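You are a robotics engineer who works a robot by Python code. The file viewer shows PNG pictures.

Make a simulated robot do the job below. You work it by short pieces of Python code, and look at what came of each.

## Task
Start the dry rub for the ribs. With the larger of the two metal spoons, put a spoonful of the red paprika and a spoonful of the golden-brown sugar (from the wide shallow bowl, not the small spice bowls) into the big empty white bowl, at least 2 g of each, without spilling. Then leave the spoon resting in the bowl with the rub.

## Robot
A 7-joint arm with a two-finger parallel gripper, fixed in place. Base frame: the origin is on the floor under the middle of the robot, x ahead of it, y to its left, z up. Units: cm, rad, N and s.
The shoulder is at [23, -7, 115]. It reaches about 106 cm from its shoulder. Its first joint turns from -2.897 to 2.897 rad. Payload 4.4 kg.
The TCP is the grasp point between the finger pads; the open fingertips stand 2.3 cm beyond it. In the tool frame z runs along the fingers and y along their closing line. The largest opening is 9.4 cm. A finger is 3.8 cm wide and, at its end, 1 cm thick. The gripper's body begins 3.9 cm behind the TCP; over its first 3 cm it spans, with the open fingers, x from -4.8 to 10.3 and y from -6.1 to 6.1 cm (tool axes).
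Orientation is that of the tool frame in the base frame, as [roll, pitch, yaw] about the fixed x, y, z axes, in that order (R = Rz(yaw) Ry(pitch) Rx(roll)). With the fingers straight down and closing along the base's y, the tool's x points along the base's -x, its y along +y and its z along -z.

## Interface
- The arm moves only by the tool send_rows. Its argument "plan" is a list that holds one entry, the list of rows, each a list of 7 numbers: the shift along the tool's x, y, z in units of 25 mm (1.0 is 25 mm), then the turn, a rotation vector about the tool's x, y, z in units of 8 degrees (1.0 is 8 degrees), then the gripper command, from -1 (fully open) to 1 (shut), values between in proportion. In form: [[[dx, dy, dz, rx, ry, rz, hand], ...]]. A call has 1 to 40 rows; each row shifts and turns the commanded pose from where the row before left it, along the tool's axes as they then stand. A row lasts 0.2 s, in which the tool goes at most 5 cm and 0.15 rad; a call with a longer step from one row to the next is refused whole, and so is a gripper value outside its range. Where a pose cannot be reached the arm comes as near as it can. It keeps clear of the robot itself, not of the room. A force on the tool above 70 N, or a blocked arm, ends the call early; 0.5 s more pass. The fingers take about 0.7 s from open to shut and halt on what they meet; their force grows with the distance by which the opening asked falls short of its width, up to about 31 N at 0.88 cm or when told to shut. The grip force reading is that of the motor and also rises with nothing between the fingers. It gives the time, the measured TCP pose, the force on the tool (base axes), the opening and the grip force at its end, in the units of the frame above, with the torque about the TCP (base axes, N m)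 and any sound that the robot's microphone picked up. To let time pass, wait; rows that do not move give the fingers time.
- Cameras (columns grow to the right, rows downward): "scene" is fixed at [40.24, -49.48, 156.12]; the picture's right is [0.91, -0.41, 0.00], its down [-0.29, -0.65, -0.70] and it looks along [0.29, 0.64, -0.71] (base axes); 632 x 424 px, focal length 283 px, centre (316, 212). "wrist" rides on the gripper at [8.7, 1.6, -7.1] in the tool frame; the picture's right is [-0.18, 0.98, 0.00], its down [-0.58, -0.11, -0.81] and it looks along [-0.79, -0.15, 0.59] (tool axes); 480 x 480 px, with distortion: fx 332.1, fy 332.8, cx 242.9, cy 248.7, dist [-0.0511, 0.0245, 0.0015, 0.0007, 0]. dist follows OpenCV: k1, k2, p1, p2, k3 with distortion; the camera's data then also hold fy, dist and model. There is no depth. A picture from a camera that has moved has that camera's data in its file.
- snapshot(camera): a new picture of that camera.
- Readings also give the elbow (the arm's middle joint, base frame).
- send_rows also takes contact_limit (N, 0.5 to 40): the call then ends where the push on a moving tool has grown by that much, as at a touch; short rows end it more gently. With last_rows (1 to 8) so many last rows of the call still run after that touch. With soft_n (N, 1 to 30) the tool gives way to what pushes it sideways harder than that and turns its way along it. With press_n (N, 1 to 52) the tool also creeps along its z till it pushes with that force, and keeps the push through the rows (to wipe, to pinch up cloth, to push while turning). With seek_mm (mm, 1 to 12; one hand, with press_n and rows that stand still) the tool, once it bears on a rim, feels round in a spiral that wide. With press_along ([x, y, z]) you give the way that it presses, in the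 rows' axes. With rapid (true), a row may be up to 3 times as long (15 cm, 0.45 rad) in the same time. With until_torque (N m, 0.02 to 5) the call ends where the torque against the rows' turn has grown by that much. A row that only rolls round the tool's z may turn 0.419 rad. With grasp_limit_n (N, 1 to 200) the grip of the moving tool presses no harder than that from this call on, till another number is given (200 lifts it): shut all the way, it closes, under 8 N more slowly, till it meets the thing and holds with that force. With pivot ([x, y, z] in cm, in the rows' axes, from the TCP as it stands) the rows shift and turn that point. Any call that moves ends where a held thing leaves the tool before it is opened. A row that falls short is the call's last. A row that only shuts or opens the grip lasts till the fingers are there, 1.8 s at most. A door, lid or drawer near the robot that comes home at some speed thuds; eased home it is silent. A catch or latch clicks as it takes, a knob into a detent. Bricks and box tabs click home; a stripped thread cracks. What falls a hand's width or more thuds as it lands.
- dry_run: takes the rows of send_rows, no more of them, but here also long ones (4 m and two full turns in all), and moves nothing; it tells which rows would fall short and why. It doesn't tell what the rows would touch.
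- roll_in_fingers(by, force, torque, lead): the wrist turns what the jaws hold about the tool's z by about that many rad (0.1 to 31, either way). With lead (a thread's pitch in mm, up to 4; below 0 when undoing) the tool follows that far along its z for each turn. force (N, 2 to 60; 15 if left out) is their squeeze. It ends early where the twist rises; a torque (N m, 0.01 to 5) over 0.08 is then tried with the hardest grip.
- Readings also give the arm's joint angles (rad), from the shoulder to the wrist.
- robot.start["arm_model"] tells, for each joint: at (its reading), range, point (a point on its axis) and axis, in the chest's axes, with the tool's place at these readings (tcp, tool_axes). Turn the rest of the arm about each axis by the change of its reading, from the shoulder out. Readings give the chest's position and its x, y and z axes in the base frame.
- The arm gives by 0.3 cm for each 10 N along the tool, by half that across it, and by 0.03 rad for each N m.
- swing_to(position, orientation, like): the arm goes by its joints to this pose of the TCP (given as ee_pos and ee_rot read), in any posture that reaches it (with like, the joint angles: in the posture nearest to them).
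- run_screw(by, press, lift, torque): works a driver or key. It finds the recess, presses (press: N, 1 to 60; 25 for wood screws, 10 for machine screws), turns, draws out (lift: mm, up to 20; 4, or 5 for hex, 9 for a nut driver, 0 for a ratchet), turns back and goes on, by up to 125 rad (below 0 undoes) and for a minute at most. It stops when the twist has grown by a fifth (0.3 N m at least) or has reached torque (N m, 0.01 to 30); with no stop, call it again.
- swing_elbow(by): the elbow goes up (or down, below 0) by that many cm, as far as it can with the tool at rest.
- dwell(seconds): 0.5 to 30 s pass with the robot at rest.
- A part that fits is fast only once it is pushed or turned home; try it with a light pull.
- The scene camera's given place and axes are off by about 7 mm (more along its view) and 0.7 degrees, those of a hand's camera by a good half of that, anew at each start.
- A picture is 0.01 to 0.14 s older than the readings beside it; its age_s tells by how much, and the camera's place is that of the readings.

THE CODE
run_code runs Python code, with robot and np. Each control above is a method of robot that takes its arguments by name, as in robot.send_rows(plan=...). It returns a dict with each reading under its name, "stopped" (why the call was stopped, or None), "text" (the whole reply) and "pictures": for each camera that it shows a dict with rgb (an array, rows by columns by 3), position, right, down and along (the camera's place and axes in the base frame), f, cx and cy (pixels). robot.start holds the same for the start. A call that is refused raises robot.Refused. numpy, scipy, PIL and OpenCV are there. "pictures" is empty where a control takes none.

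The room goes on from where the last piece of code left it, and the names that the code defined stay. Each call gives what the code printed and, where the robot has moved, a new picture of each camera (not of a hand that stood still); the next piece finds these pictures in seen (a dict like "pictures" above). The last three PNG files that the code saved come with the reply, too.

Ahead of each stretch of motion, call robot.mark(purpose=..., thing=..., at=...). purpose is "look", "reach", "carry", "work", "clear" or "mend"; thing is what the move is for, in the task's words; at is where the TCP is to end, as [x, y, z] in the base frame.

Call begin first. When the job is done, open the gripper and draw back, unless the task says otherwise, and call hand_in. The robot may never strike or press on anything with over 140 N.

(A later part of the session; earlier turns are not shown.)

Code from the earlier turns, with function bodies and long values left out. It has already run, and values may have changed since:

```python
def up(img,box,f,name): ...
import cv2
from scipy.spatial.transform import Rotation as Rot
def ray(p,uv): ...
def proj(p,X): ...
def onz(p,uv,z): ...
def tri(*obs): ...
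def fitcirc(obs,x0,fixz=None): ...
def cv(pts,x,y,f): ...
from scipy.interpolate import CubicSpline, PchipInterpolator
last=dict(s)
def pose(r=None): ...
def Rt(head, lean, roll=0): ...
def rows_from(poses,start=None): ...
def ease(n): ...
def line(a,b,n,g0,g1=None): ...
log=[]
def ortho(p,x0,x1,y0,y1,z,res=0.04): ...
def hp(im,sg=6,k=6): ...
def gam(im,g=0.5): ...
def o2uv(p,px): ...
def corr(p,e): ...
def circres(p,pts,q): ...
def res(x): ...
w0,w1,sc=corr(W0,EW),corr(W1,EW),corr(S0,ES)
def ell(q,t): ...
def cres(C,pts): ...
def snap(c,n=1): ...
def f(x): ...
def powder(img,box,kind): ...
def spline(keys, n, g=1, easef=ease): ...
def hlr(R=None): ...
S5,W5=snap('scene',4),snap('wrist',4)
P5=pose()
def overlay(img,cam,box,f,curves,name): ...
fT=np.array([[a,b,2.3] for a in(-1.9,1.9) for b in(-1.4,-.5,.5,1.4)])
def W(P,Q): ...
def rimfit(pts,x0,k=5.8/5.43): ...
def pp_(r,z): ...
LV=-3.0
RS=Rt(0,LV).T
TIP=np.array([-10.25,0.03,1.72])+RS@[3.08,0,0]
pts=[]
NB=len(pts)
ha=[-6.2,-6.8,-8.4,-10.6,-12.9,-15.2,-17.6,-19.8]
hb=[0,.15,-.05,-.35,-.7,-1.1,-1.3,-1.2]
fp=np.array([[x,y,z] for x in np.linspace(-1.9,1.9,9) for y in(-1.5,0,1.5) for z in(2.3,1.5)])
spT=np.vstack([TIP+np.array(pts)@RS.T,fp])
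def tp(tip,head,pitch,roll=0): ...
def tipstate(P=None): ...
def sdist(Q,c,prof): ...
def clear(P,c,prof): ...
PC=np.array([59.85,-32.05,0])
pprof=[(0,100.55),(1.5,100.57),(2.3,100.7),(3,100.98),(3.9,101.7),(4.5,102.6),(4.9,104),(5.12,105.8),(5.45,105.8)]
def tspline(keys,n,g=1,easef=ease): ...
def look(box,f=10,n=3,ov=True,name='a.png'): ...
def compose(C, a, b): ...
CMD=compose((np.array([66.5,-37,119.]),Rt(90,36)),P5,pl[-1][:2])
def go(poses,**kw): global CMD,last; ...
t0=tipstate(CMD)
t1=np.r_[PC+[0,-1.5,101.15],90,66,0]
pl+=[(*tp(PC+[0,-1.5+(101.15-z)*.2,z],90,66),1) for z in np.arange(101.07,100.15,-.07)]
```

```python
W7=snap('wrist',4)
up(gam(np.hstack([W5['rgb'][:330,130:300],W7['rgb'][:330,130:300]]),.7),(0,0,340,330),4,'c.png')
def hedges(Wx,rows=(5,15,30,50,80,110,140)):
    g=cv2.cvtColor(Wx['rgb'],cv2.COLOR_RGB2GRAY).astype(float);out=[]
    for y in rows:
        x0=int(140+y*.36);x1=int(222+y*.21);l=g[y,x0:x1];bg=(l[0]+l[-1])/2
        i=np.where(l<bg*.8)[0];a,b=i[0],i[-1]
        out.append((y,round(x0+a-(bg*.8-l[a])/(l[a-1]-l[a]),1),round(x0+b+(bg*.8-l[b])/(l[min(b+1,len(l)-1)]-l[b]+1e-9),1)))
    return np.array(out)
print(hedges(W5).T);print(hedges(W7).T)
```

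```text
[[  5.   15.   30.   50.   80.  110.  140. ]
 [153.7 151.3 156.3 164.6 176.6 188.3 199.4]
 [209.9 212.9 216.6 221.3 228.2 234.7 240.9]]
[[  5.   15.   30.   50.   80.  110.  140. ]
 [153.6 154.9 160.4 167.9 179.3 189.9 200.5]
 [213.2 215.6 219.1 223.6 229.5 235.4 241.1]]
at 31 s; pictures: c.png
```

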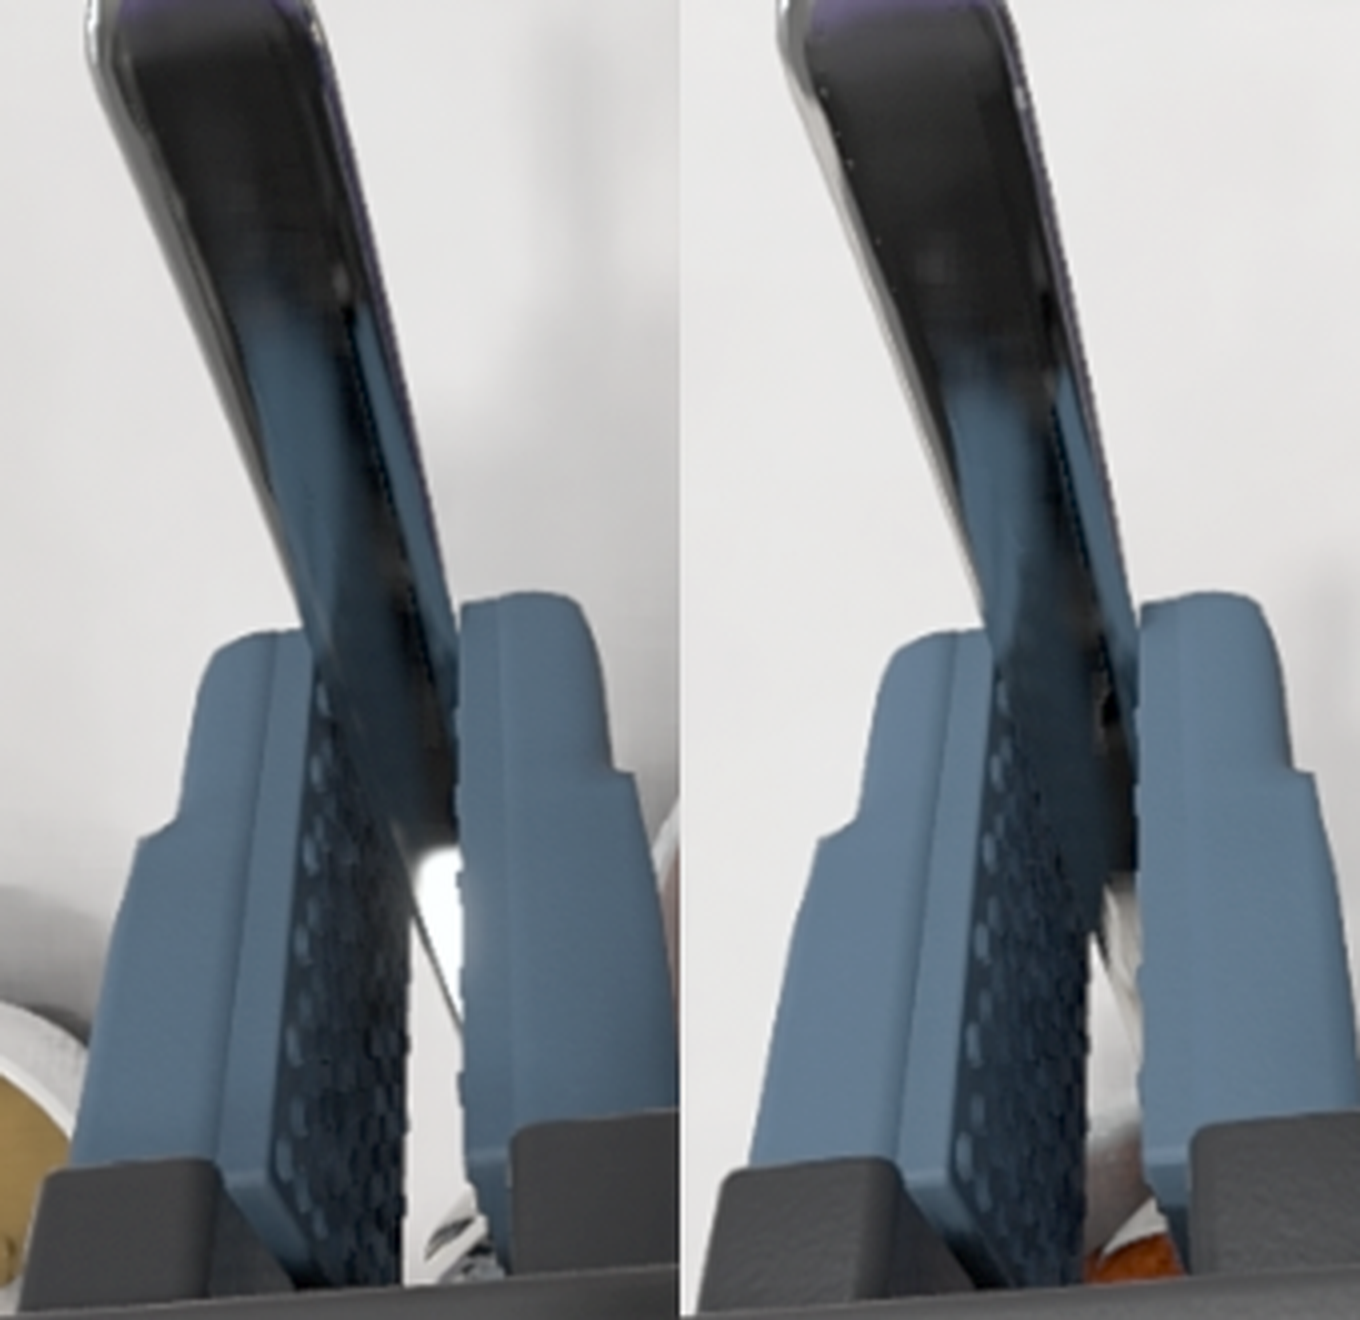

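```python
PC2=PC+[-.2,0,0]
K=[(.9,-.8,100.6,58),(1.8,0,100.62,51.5),(2.8,1,100.66,46),(3.8,2,100.8,41),(4.7,2.8,101.08,37),(5.6,3.5,101.55,32.5),(6.5,4.05,102.2,28),(7.5,4.45,103.2,22),(8.7,4.55,104.5,14),(10.2,4.2,106.2,5),(11.3,3.6,107.4,0)]
pl=tspline([(0,*tipstate(CMD))]+[(t,*(PC2+[0,rr,z]),90,pp,0) for t,rr,z,pp in K],32)
print(np.array([clear(P,PC2,pprof) for P in pl]).T.round(2))
d=robot.dry_run(plan=[rows_from(pl,CMD)])['text'];print(d)
if 'every row' in d:
    robot.mark(purpose='work',thing='red paprika (scoop a spoonful)',at=pl[-1][0].tolist())
    r=go(pl,contact_limit=4)
    S8=look((335,270,445,370),ov=False)
```

```text
[[-0.08 -0.07 -0.04 -0.01  0.02  0.04  0.05  0.06  0.06  0.06  0.07  0.11  0.14  0.16  0.14  0.14  0.15  0.17  0.2   0.26  0.37  0.42  0.54  0.71
   0.88  1.13  1.41  1.68  1.9   2.05  2.15  2.18]
 [ 0.96  0.92  0.87  0.82  0.75  0.7   0.66  0.6   0.56  0.55  0.54  0.53  0.52  0.55  0.55  0.55  0.58  0.61  0.64  0.62  0.57  0.57  0.59  0.64
   0.7   0.78  0.88  0.97  1.06  1.12  1.16  1.17]]
every row is in reach
time_s: 41.5
ee_pos: [59.81, -41.81, 108.59]
ee_rot: [3.141, 0.06, -1.571]
wrist_force: [-0.3, 0.1, -0.1]
moment: [-0.02, 0.01, -0.03]
width: 1.01
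gripper_force: 31.1
joint angles: [0.808, 0.407, 0.042, 2.066, 0.04, 0.712, -2.372]
elbow: [38.31, -22.8, 156.31]
joints allow a turn about the tool's z of: [6.283, -1.745]
chest position: [23.01, -0.19, 114.9]
chest axes: [[1.0, 0.0, -0.0012], [0.0, 1.0, 0.0008], [0.0012, -0.0008, 1.0]]
tip read [ 59.782 -28.395 107.511  89.99   -0.438   0.034] aim [ 59.65 -28.45 107.4   90.     0.     0.  ]
at 41 s; pictures: scene, wrist, a.png
```

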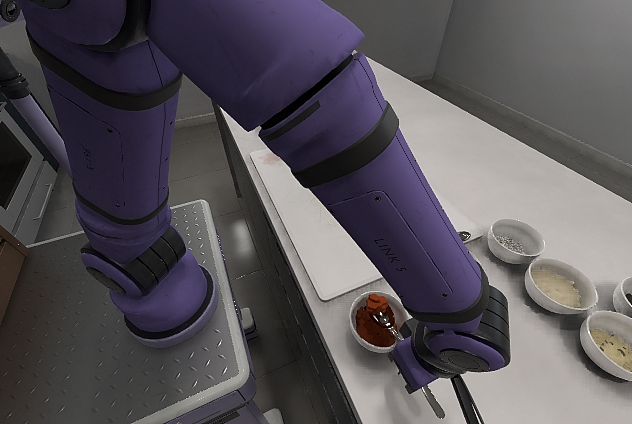

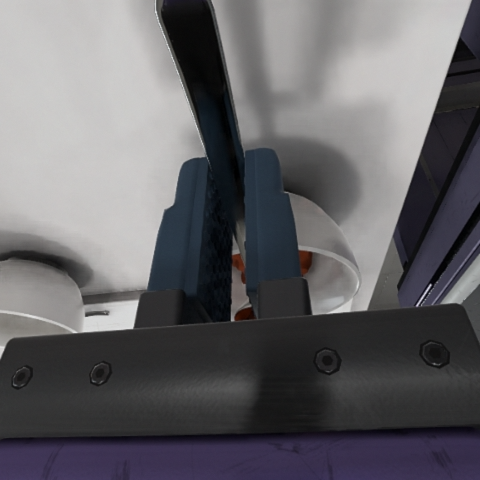

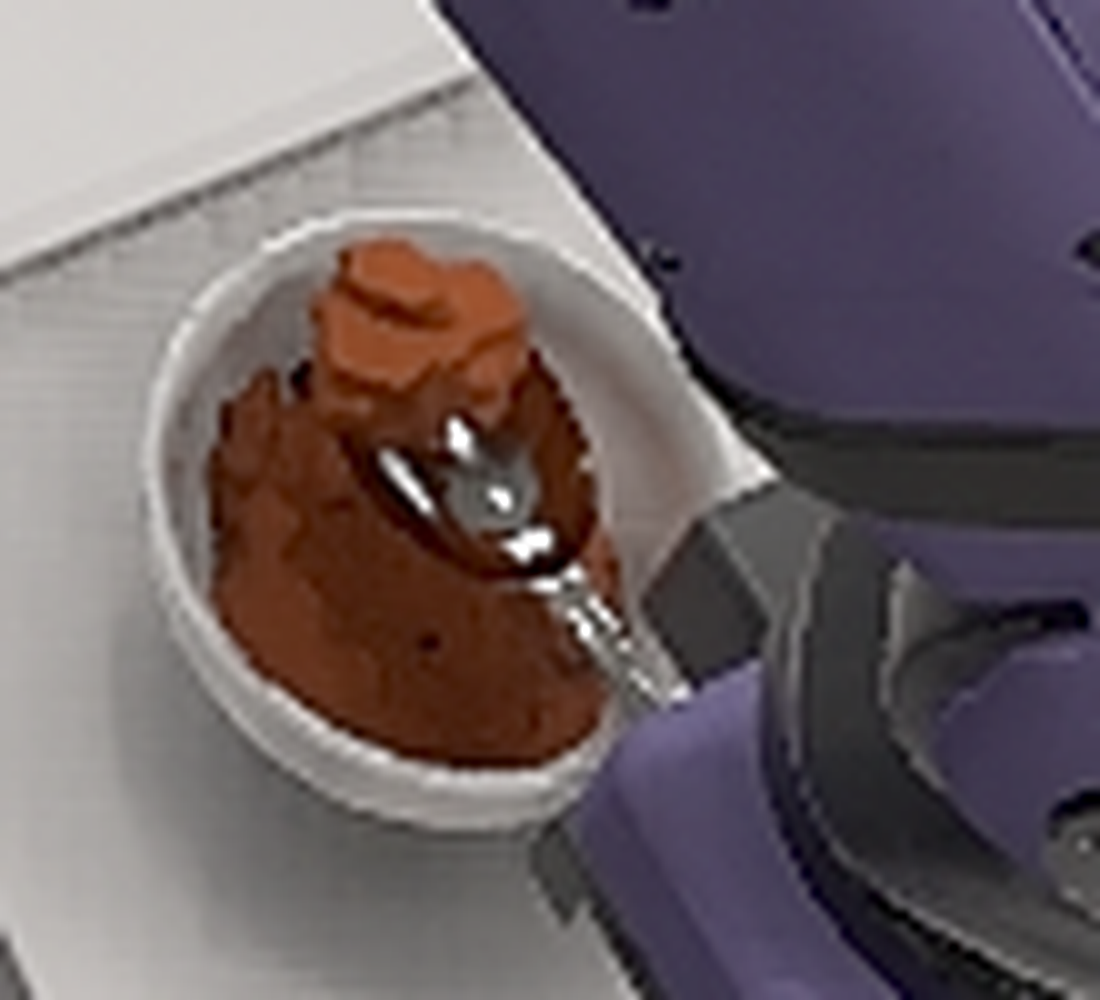

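```python
overlay(gam(S8['rgb'],.7),sc,(355,280,410,340),18,[W(pose(),spT[:24])],'b.png');P8=pose()
pl=tspline([(0,*tipstate(CMD)),(1,*(PC2+[0,1.8,111.3]),90,-13,0)],10)
print(np.array([clear(P,PC2,pprof) for P in pl]).T.round(2))
robot.mark(purpose='carry',thing='spoonful of red paprika',at=pl[-1][0].tolist())
r=go(pl)
S9=look((345,270,415,355),f=14,ov=True);P9=pose()
```

```text
[[2.27 2.54 2.97 3.09 3.23 3.43 3.62 3.8  3.93 3.97]
 [1.22 1.37 1.6  1.9  2.24 2.59 2.91 3.17 3.33 3.39]]
time_s: 44.0
ee_pos: [59.75, -43.52, 109.35]
ee_rot: [-3.138, 0.286, -1.57]
wrist_force: [0.0, 0.3, -0.1]
moment: [-0.05, -0.03, -0.01]
width: 1.0
gripper_force: 31.1
joint angles: [0.935, 0.469, 0.11, 1.951, 0.178, 0.942, -2.525]
elbow: [38.07, -26.49, 154.43]
joints allow a turn about the tool's z of: [6.283, -1.745]
chest position: [23.1, -0.13, 114.86]
chest axes: [[1.0, 0.0, -0.0012], [0.0, 1.0, 0.0009], [0.0012, -0.0009, 1.0]]
tip read [ 59.716 -30.205 111.305  90.035 -13.387  -0.203] aim [ 59.65 -30.25 111.3   90.   -13.     0.  ]
at 44 s; pictures: scene, wrist, b.png, a.png
```

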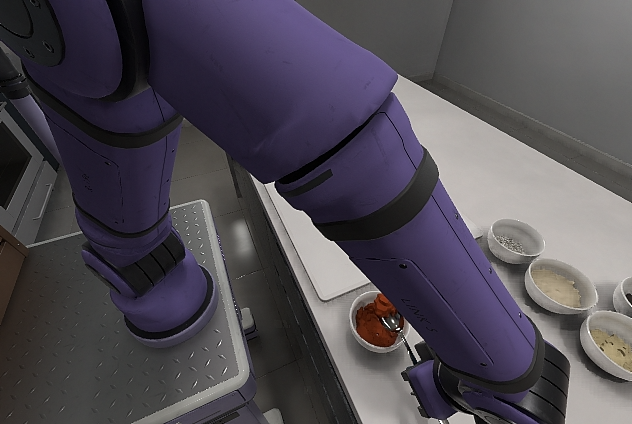

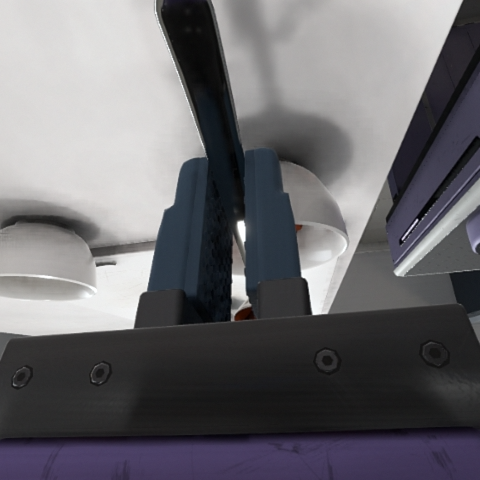

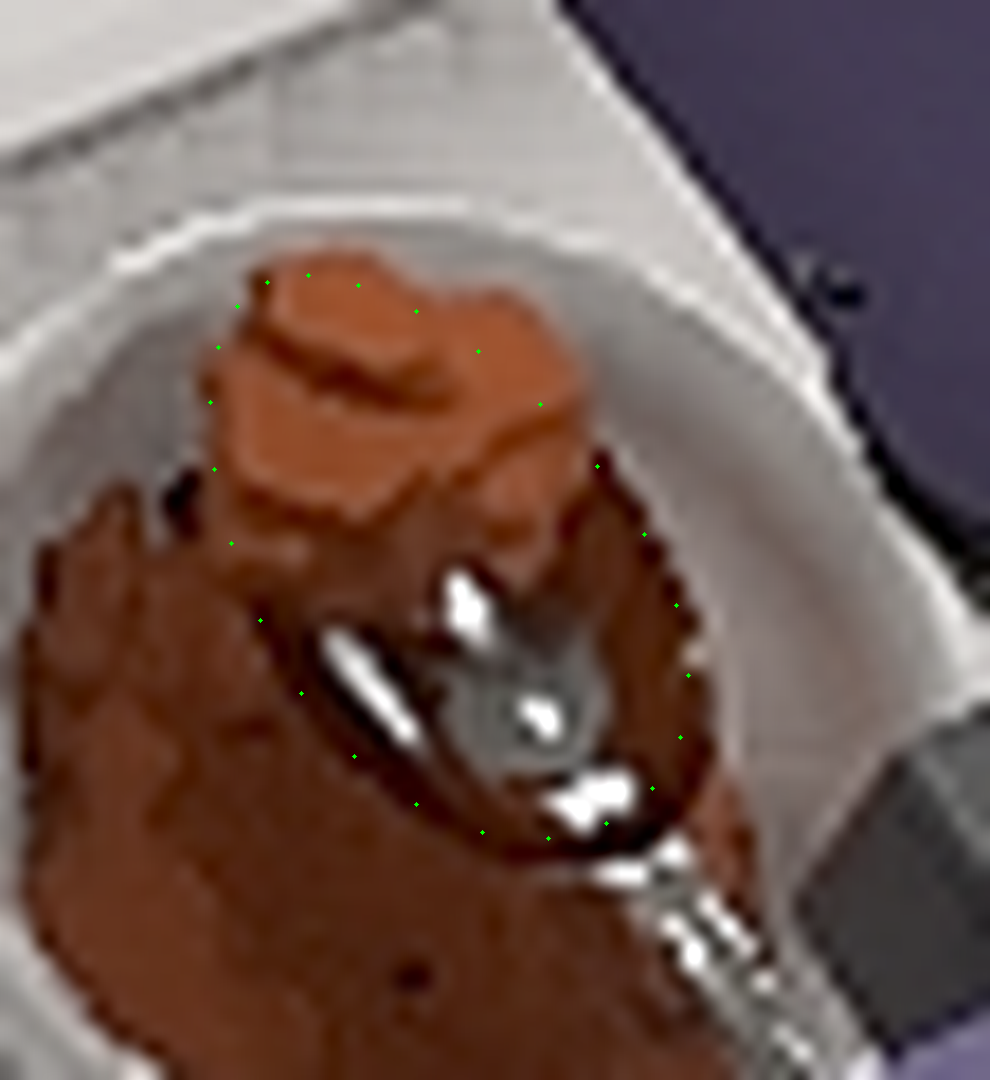

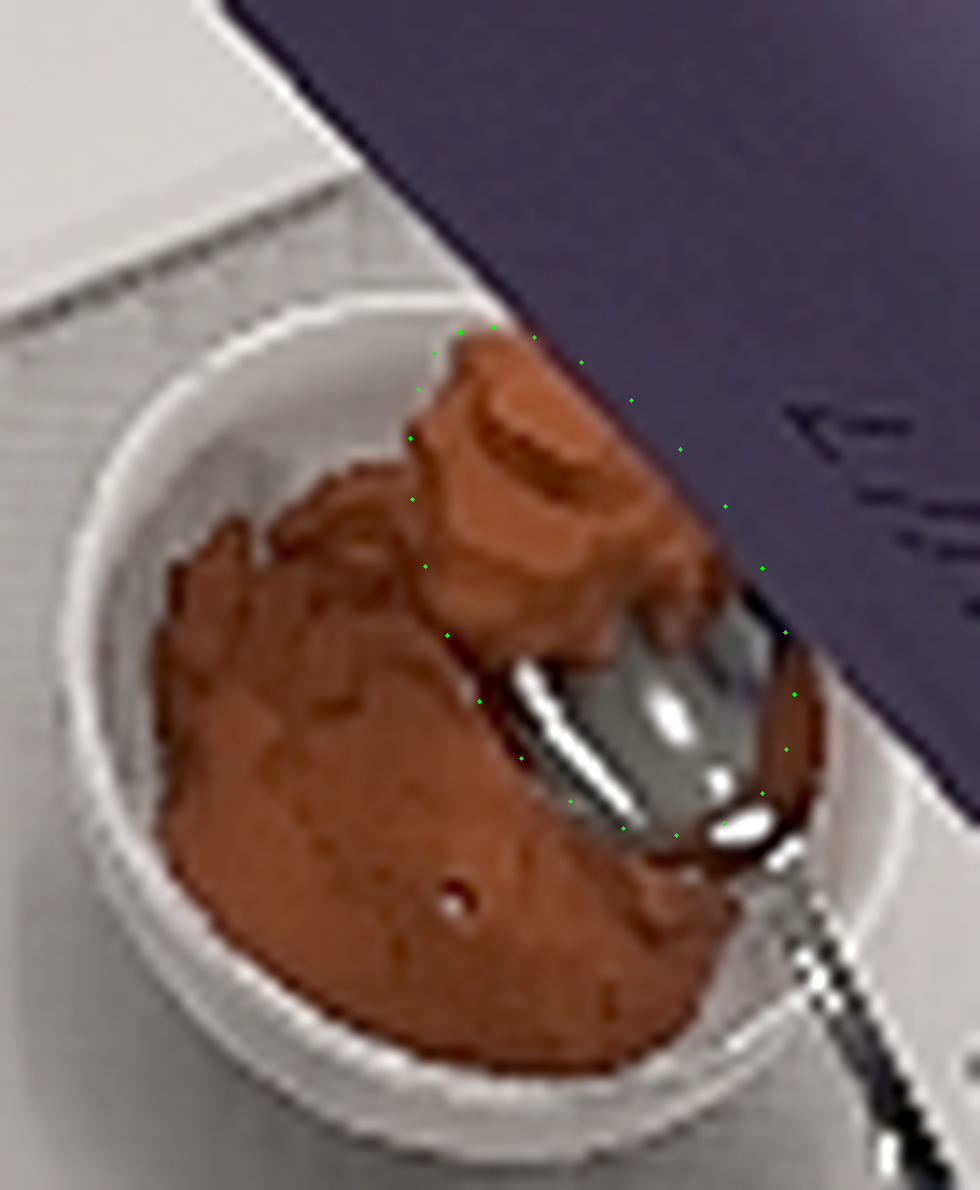

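```python
for nm,b,t in [('book1',(277,144),(266,56)),('book2',(286,128),(278,48)),('bottle',(306,132),(305,76))]:
    B=onz(sc,b,100);o_,d_=ray(sc,t);k=np.linalg.norm(B[:2]-o_[:2])/np.linalg.norm(d_[:2]);print(nm,B,o_+k*d_)
TIP[1]=-0.22
BC=np.array([77.9,9.5,0])
bprof=[(0,101.7),(4.5,101.75),(5.5,102.2),(7.5,104),(8.8,106.1),(9.45,106.2)]
pl=tspline([(0,*tipstate(CMD)),(.2,63,-22,114,94,-11,0),(.75,74,2.5,113.5,107,-7,0),(1,77.6,10.3,110,112,2,0)],32)
print(np.array([np.r_[clear(P,PC2,pprof),clear(P,BC,bprof)] for P in pl]).min(0),np.abs(np.array(rows_from(pl,CMD))).max(0))
d=robot.dry_run(plan=[rows_from(pl+[(*tp([77.6,10.3,103.5],112,pp),1) for pp in (30,50,70,85)],CMD)]);print(d['text'],d.keys())
if 'every row' in d['text']:
    robot.mark(purpose='carry',thing='spoonful of red paprika, to the big white bowl',at=pl[-1][0].tolist())
    r=go(pl)
    S10=look((310,120,410,210),f=12,ov=False);P10=pose()
```

```text
book1 [ 63.816  40.641 100.   ] [ 63.662  40.682 129.501]
book2 [ 70.796  50.366 100.   ] [ 70.523  50.45  128.431]
bottle [ 76.817  44.193 100.   ] [ 77.109  44.077 120.79 ]
[4.053 3.394 4.906 3.371] [0.828 0.7   0.176 0.033 0.16  0.148 1.   ]
every row is in reach dict_keys(['stopped', 'text', 'every row is in reach', 'pictures'])
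time_s: 50.9
ee_pos: [82.55, -2.02, 111.96]
ee_rot: [-3.141, 0.03, -1.186]
wrist_force: [1.0, 0.2, -0.3]
moment: [-0.03, 0.01, -0.03]
width: 1.0
gripper_force: 31.4
joint angles: [0.126, 0.51, 0.265, 1.799, -0.133, 0.859, -1.763]
elbow: [49.29, -9.09, 153.81]
joints allow a turn about the tool's z of: [5.76, -2.094]
chest position: [23.09, 0.01, 114.9]
chest axes: [[1.0, 0.0, -0.0014], [0.0, 1.0, 0.0002], [0.0014, -0.0002, 1.0]]
tip read [ 77.734  10.461 110.479 112.045   1.281  -0.034] aim [ 77.6  10.3 110.  112.    2.   -0. ]
at 51 s; pictures: scene, wrist, a.png
```

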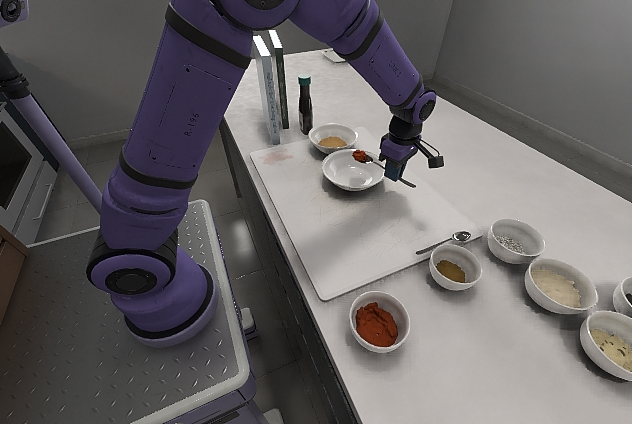

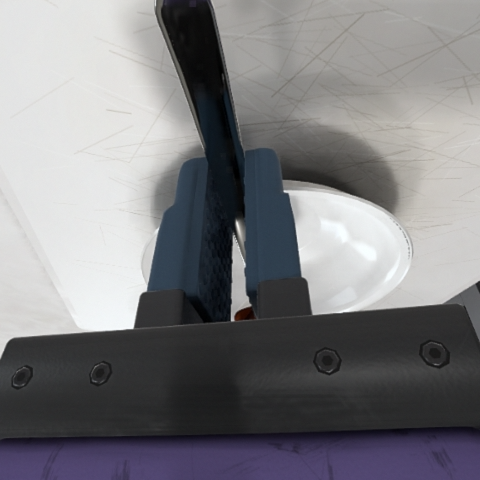

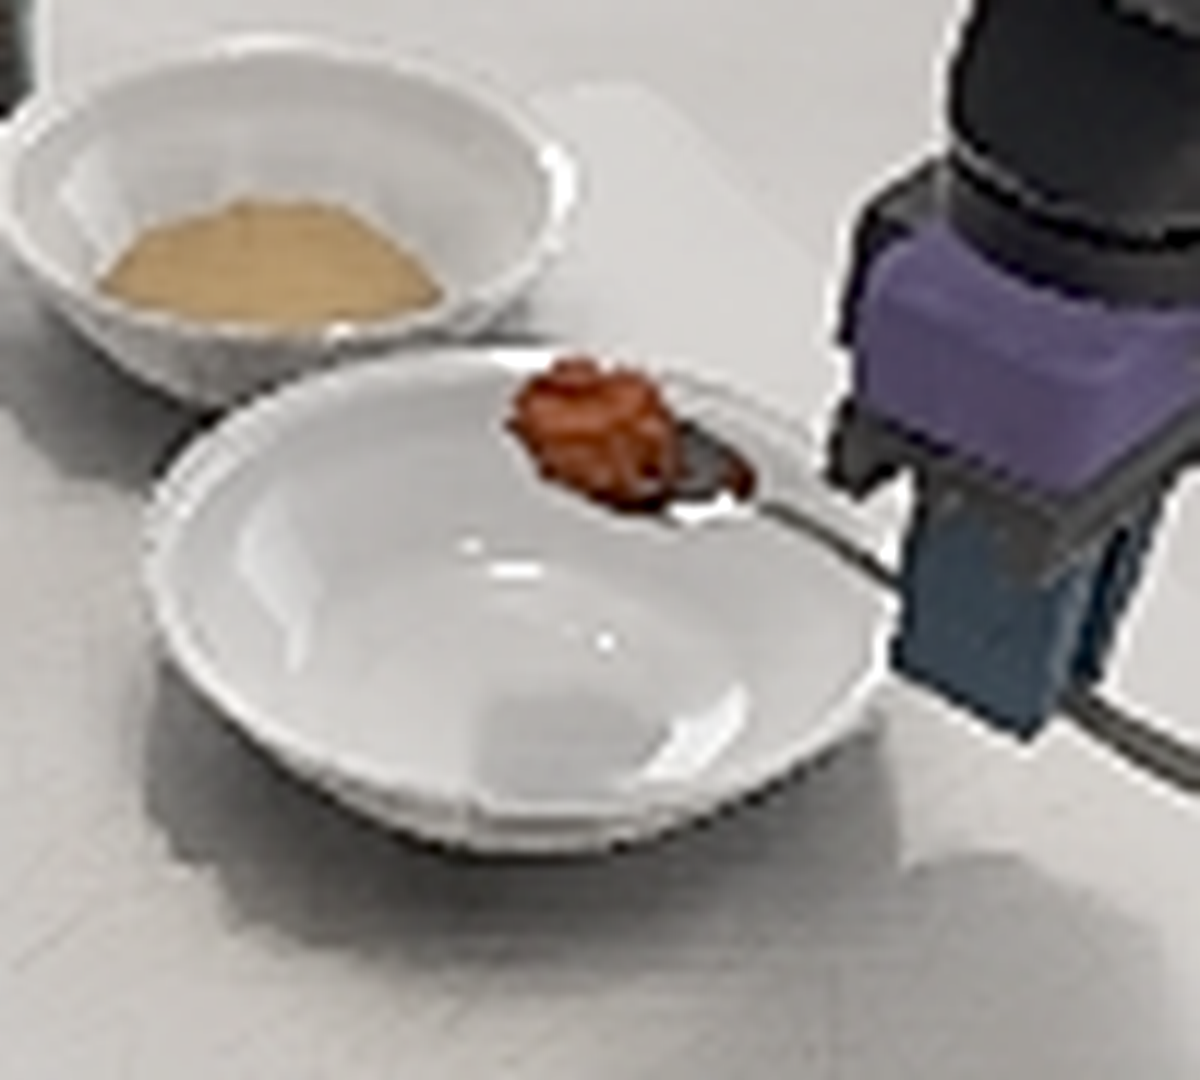

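```python
# visual hull of the heap in spoon axes
g=np.mgrid[-5:1:.1,-2.6:2.6:.1,-1.5:2.5:.1].reshape(3,-1).T
ca=(g[:,0]+3.09)/3.09;rho=np.hypot(ca,g[:,1]/(1.98*(1-.17*ca)))
ok=(rho<1.05)&(g[:,2]>-1.4*np.clip(1-rho**2,0,1)**.85)
Q=TIP+g@RS.T
def inpoly(uv,poly):
    m=np.zeros((424*8,632*8),np.uint8);cv2.fillPoly(m,[((poly+.5)*8).astype(np.int32)],1);i=((uv+.5)*8).astype(int);return m[i[:,1],i[:,0]]>0
p8=cv([(205,380),(250,280),(300,248),(360,250),(430,298),(500,288),(560,340),(590,400),(570,500),(530,590),(470,560),(410,630),(320,625),(230,570)],355,280,18)
p10=cv([(505,425),(520,385),(560,362),(600,360),(650,378),(672,415),(665,460),(635,495),(590,495),(535,470)],310,120,12)
h=ok&inpoly(proj(sc,W(P8,Q)),p8)&inpoly(proj(sc,W(P10,Q)),p10)
print('hull ml',h.sum()*.001,[(k,(h&(g[:,2]<k)).sum()*.001) for k in(0,.5,1,1.5)],'capacity',(ok&(g[:,2]<-.01)).sum()*.001)
overlay(gam(S10['rgb'],.7),sc,(340,140,400,185),20,[W(P10,spT[:24]+[0,-.25,0]),W(P10,fT)],'b.png')
up(S10['rgb'],(300,180,440,370),7,'c.png')
def blend(w=.6):
    global CMD
    p,R=pose();CMD=(CMD[0]+w*(p-CMD[0]),CMD[1]@Rot.from_rotvec(w*Rot.from_matrix(CMD[1].T@R).as_rotvec()).as_matrix())
blend(.65)
pl=tspline([(0,*tipstate(CMD)),(.4,77.6,10.3,105,112,30,0),(.65,77.7,10.0,104,112,52,0),(1,77.9,9.4,104.2,112,76,0)],22)
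print(np.array([clear(P,BC,bprof) for P in pl]).min(0),np.abs(np.array(rows_from(pl,CMD))).max(0))
robot.mark(purpose='work',thing='red paprika (tip it into the big white bowl)',at=pl[-1][0].tolist())
r=go(pl)
S11=look((310,120,410,210),f=12,ov=False);P11=pose()
```

```text
hull ml 28.335 [(0, np.float64(7.204)), (0.5, np.float64(12.733)), (1, np.float64(18.124)), (1.5, np.float64(22.689))] capacity 12.565
[2.29  2.865] [0.168 0.007 0.483 0.001 0.82  0.001 1.   ]
time_s: 56.0
ee_pos: [78.37, 7.55, 117.44]
ee_rot: [3.129, -1.276, -1.173]
wrist_force: [0.2, 0.2, -0.1]
moment: [-0.02, 0.0, -0.01]
width: 1.0
gripper_force: 30.9
joint angles: [-0.742, 0.571, -0.246, 1.906, -1.18, 1.335, -0.714]
elbow: [44.78, 11.96, 152.0]
joints allow a turn about the tool's z of: [5.411, -2.269]
chest position: [23.28, 0.0, 114.94]
chest axes: [[1.0, 0.0, -0.0014], [0.0, 1.0, -0.0002], [0.0014, 0.0002, 1.0]]
tip read [ 77.749   9.534 104.142 112.949  76.109   0.873] aim [ 77.9   9.4 104.2 112.   76.    0. ]
at 56 s; pictures: scene, wrist, b.png, c.png, a.png
```

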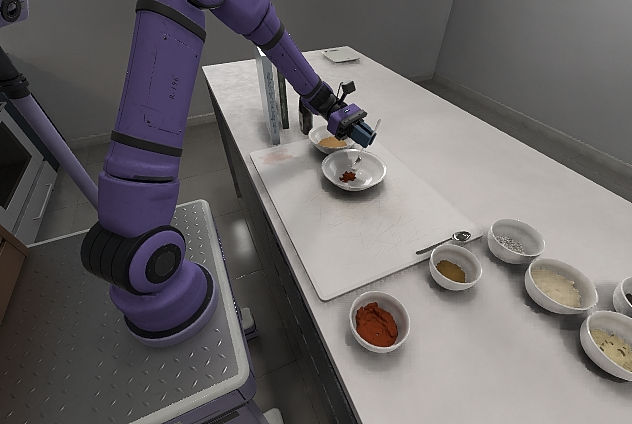

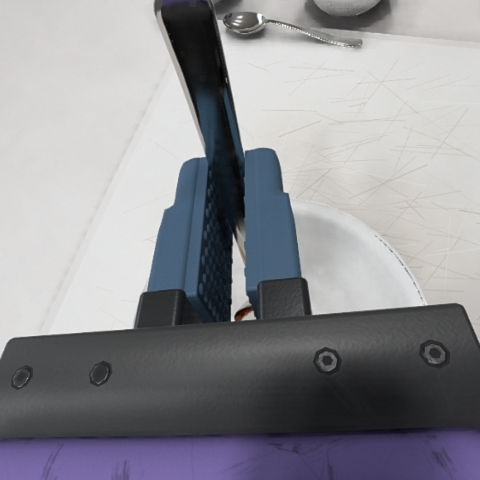

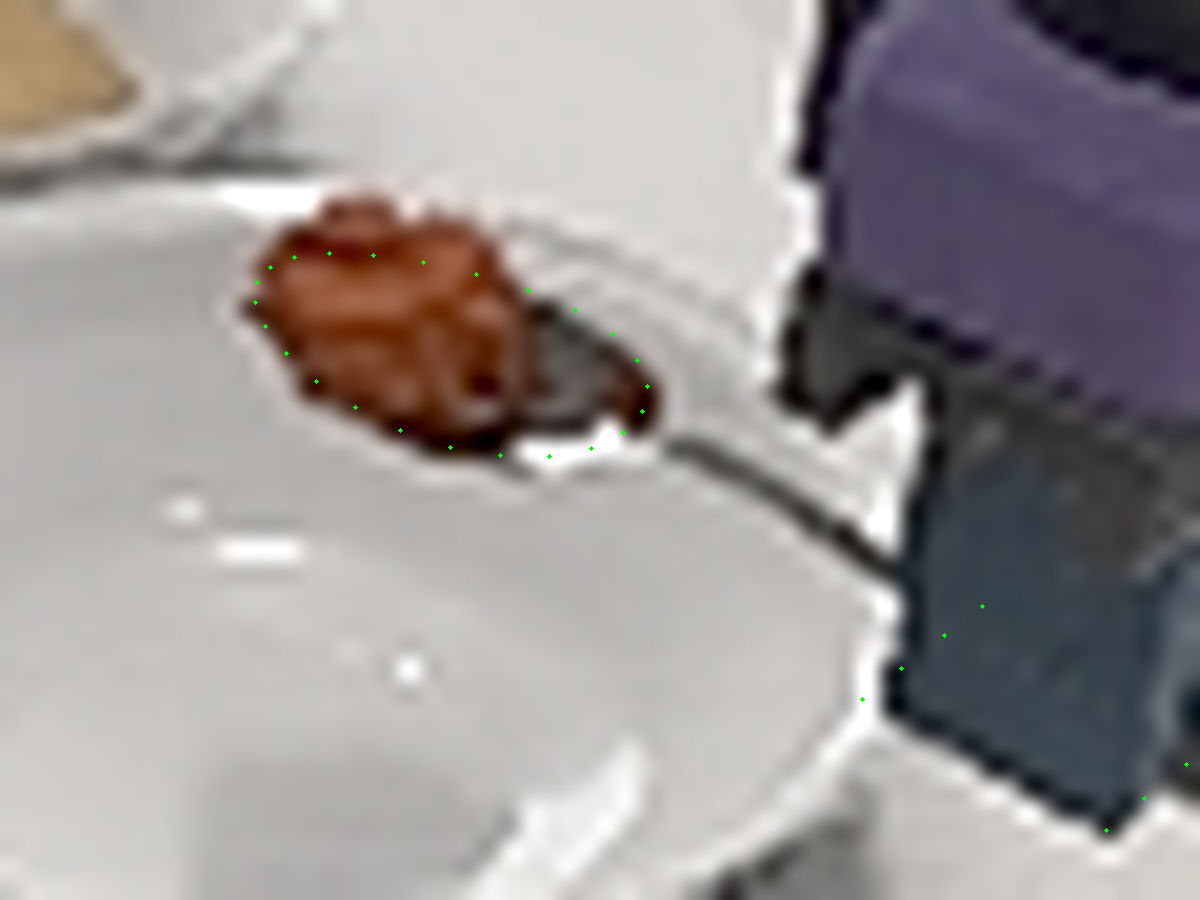

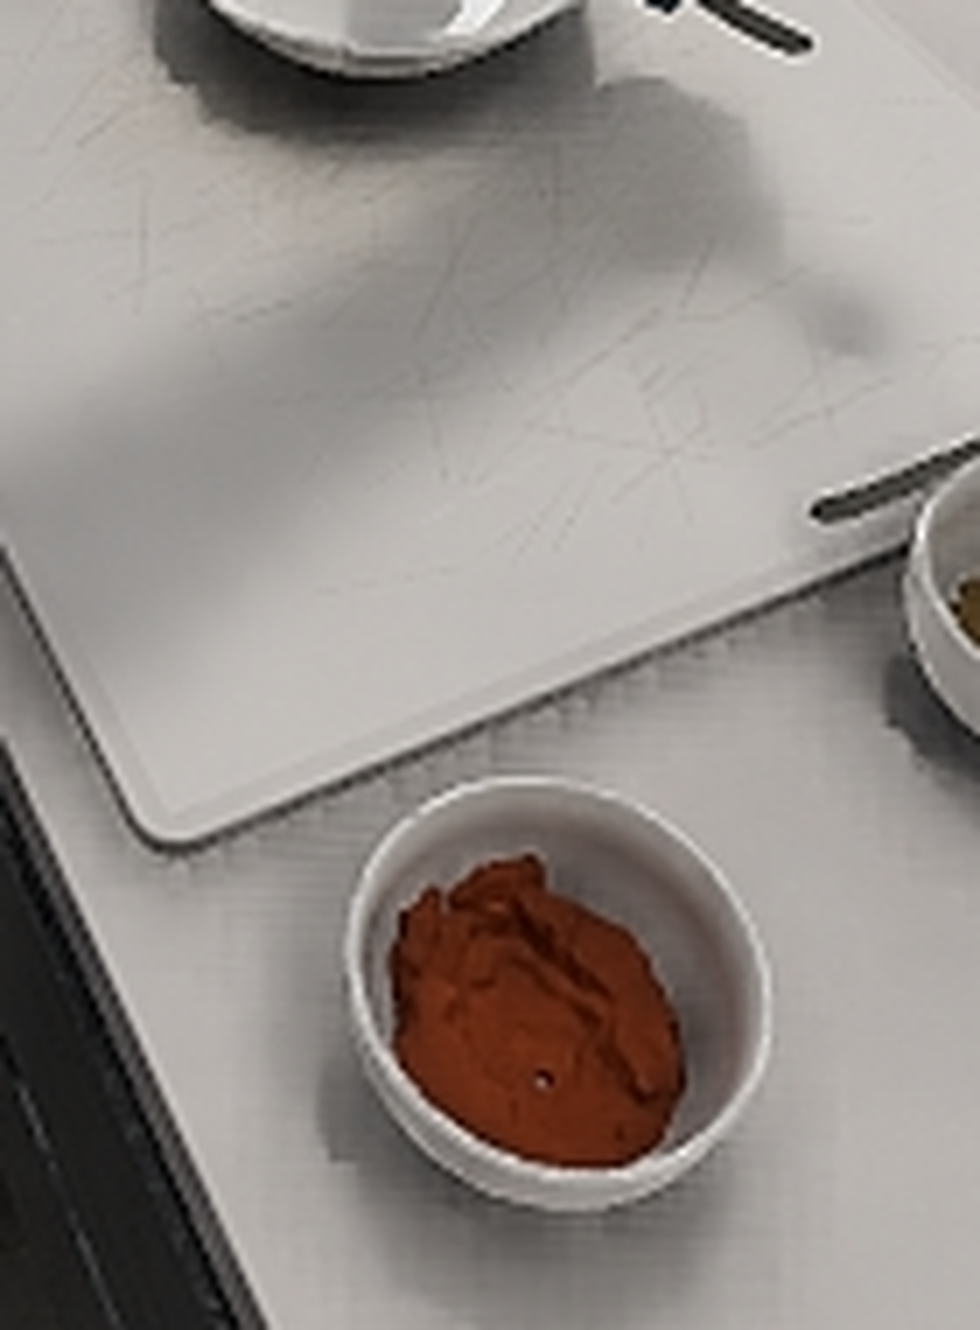

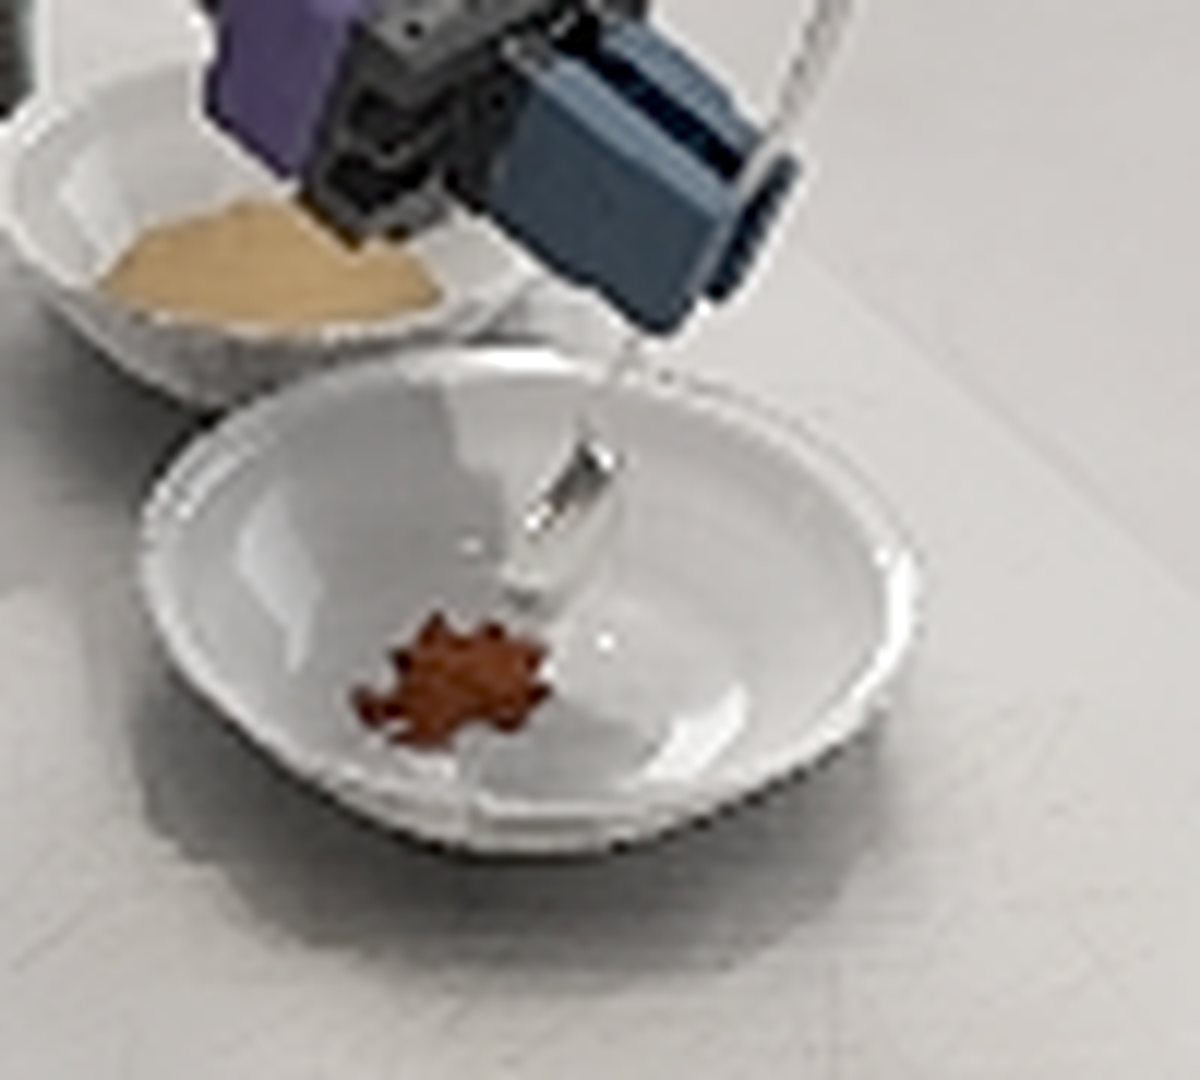

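```python
def incam(cam,P):
    Rr=P[1]@RS;o_=P[0]+P[1]@TIP;q=dict(cam);q['position']=Rr.T@(cam['position']-o_)
    for k in('right','down','along'): q[k]=Rr.T@cam[k]
    return q
c8,c9,c10=incam(sc,P8),incam(sc,P9),incam(sc,P10)
f8=lambda p:cv([p],355,280,18)[0];f9=lambda p:cv([p],345,270,14)[0];f10=lambda p:cv([p],340,140,20)[0]
print([c['position']/np.linalg.norm(c['position']) for c in(c8,c9,c10)])
print('neck',tri((c8,f8((660,845))),(c9,f9((775,850))),(c10,f10((660,437)))))
print('tip',tri((c8,f8((255,285))),(c9,f9((460,345))),(c10,f10((250,300)))))
print('top lump',tri((c8,f8((335,290))),(c9,f9((530,400))),(c10,f10((355,212)))))
print('ledge corner',tri((c8,f8((355,505))),(c9,f9((550,562))),(c10,f10((400,312)))))
print('crease',tri((c8,f8((350,385))),(c9,f9((545,480))),(c10,f10((375,255)))))
S11=snap('scene',6);W11=snap('wrist',3)
im=S11['rgb'][165:188,333:362].astype(float)
al=np.clip((155-im[...,2])/(155-20),0,1)*(im[...,0]-im[...,2]>8);c=onz(sc,(348,176),102);a=np.linalg.norm(np.cross(onz(sc,(349,176),102)-c,onz(sc,(348,177),102)-c));print('patch at',c,'px',al.sum(),'cm2',al.sum()*a)
up(S11['rgb'],(330,152,375,190),24,'a.png')
up(gam(np.hstack([w_['rgb'][270:330,215:275] for w_ in (W5,W7,W11)]),.7),(0,0,180,60),9,'b.png')
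up(gam(S11['rgb'],.6),(350,295,405,352),20,'c.png')
```

```text
[array([-0.351,  0.352,  0.868]), array([-0.141,  0.374,  0.916]), array([-0.499,  0.681,  0.536])]
neck (array([-6.655, -0.082,  0.117]), [0.07, 0.02, 0.05])
tip (array([ 0.058,  0.247, -0.389]), [0.12, 0.15, 0.08])
top lump (array([-1.298,  0.393,  1.699]), [0.25, 0.16, 0.3])
ledge corner (array([-2.926,  1.085,  1.073]), [0.12, 0.02, 0.1])
crease (array([-2.092,  0.712,  1.489]), [0.19, 0.09, 0.16])
patch at [ 77.097  10.971 102.   ] px 145.6074074074074 cm2 22.14097597569033
at 56 s; pictures: a.png, b.png, c.png
```

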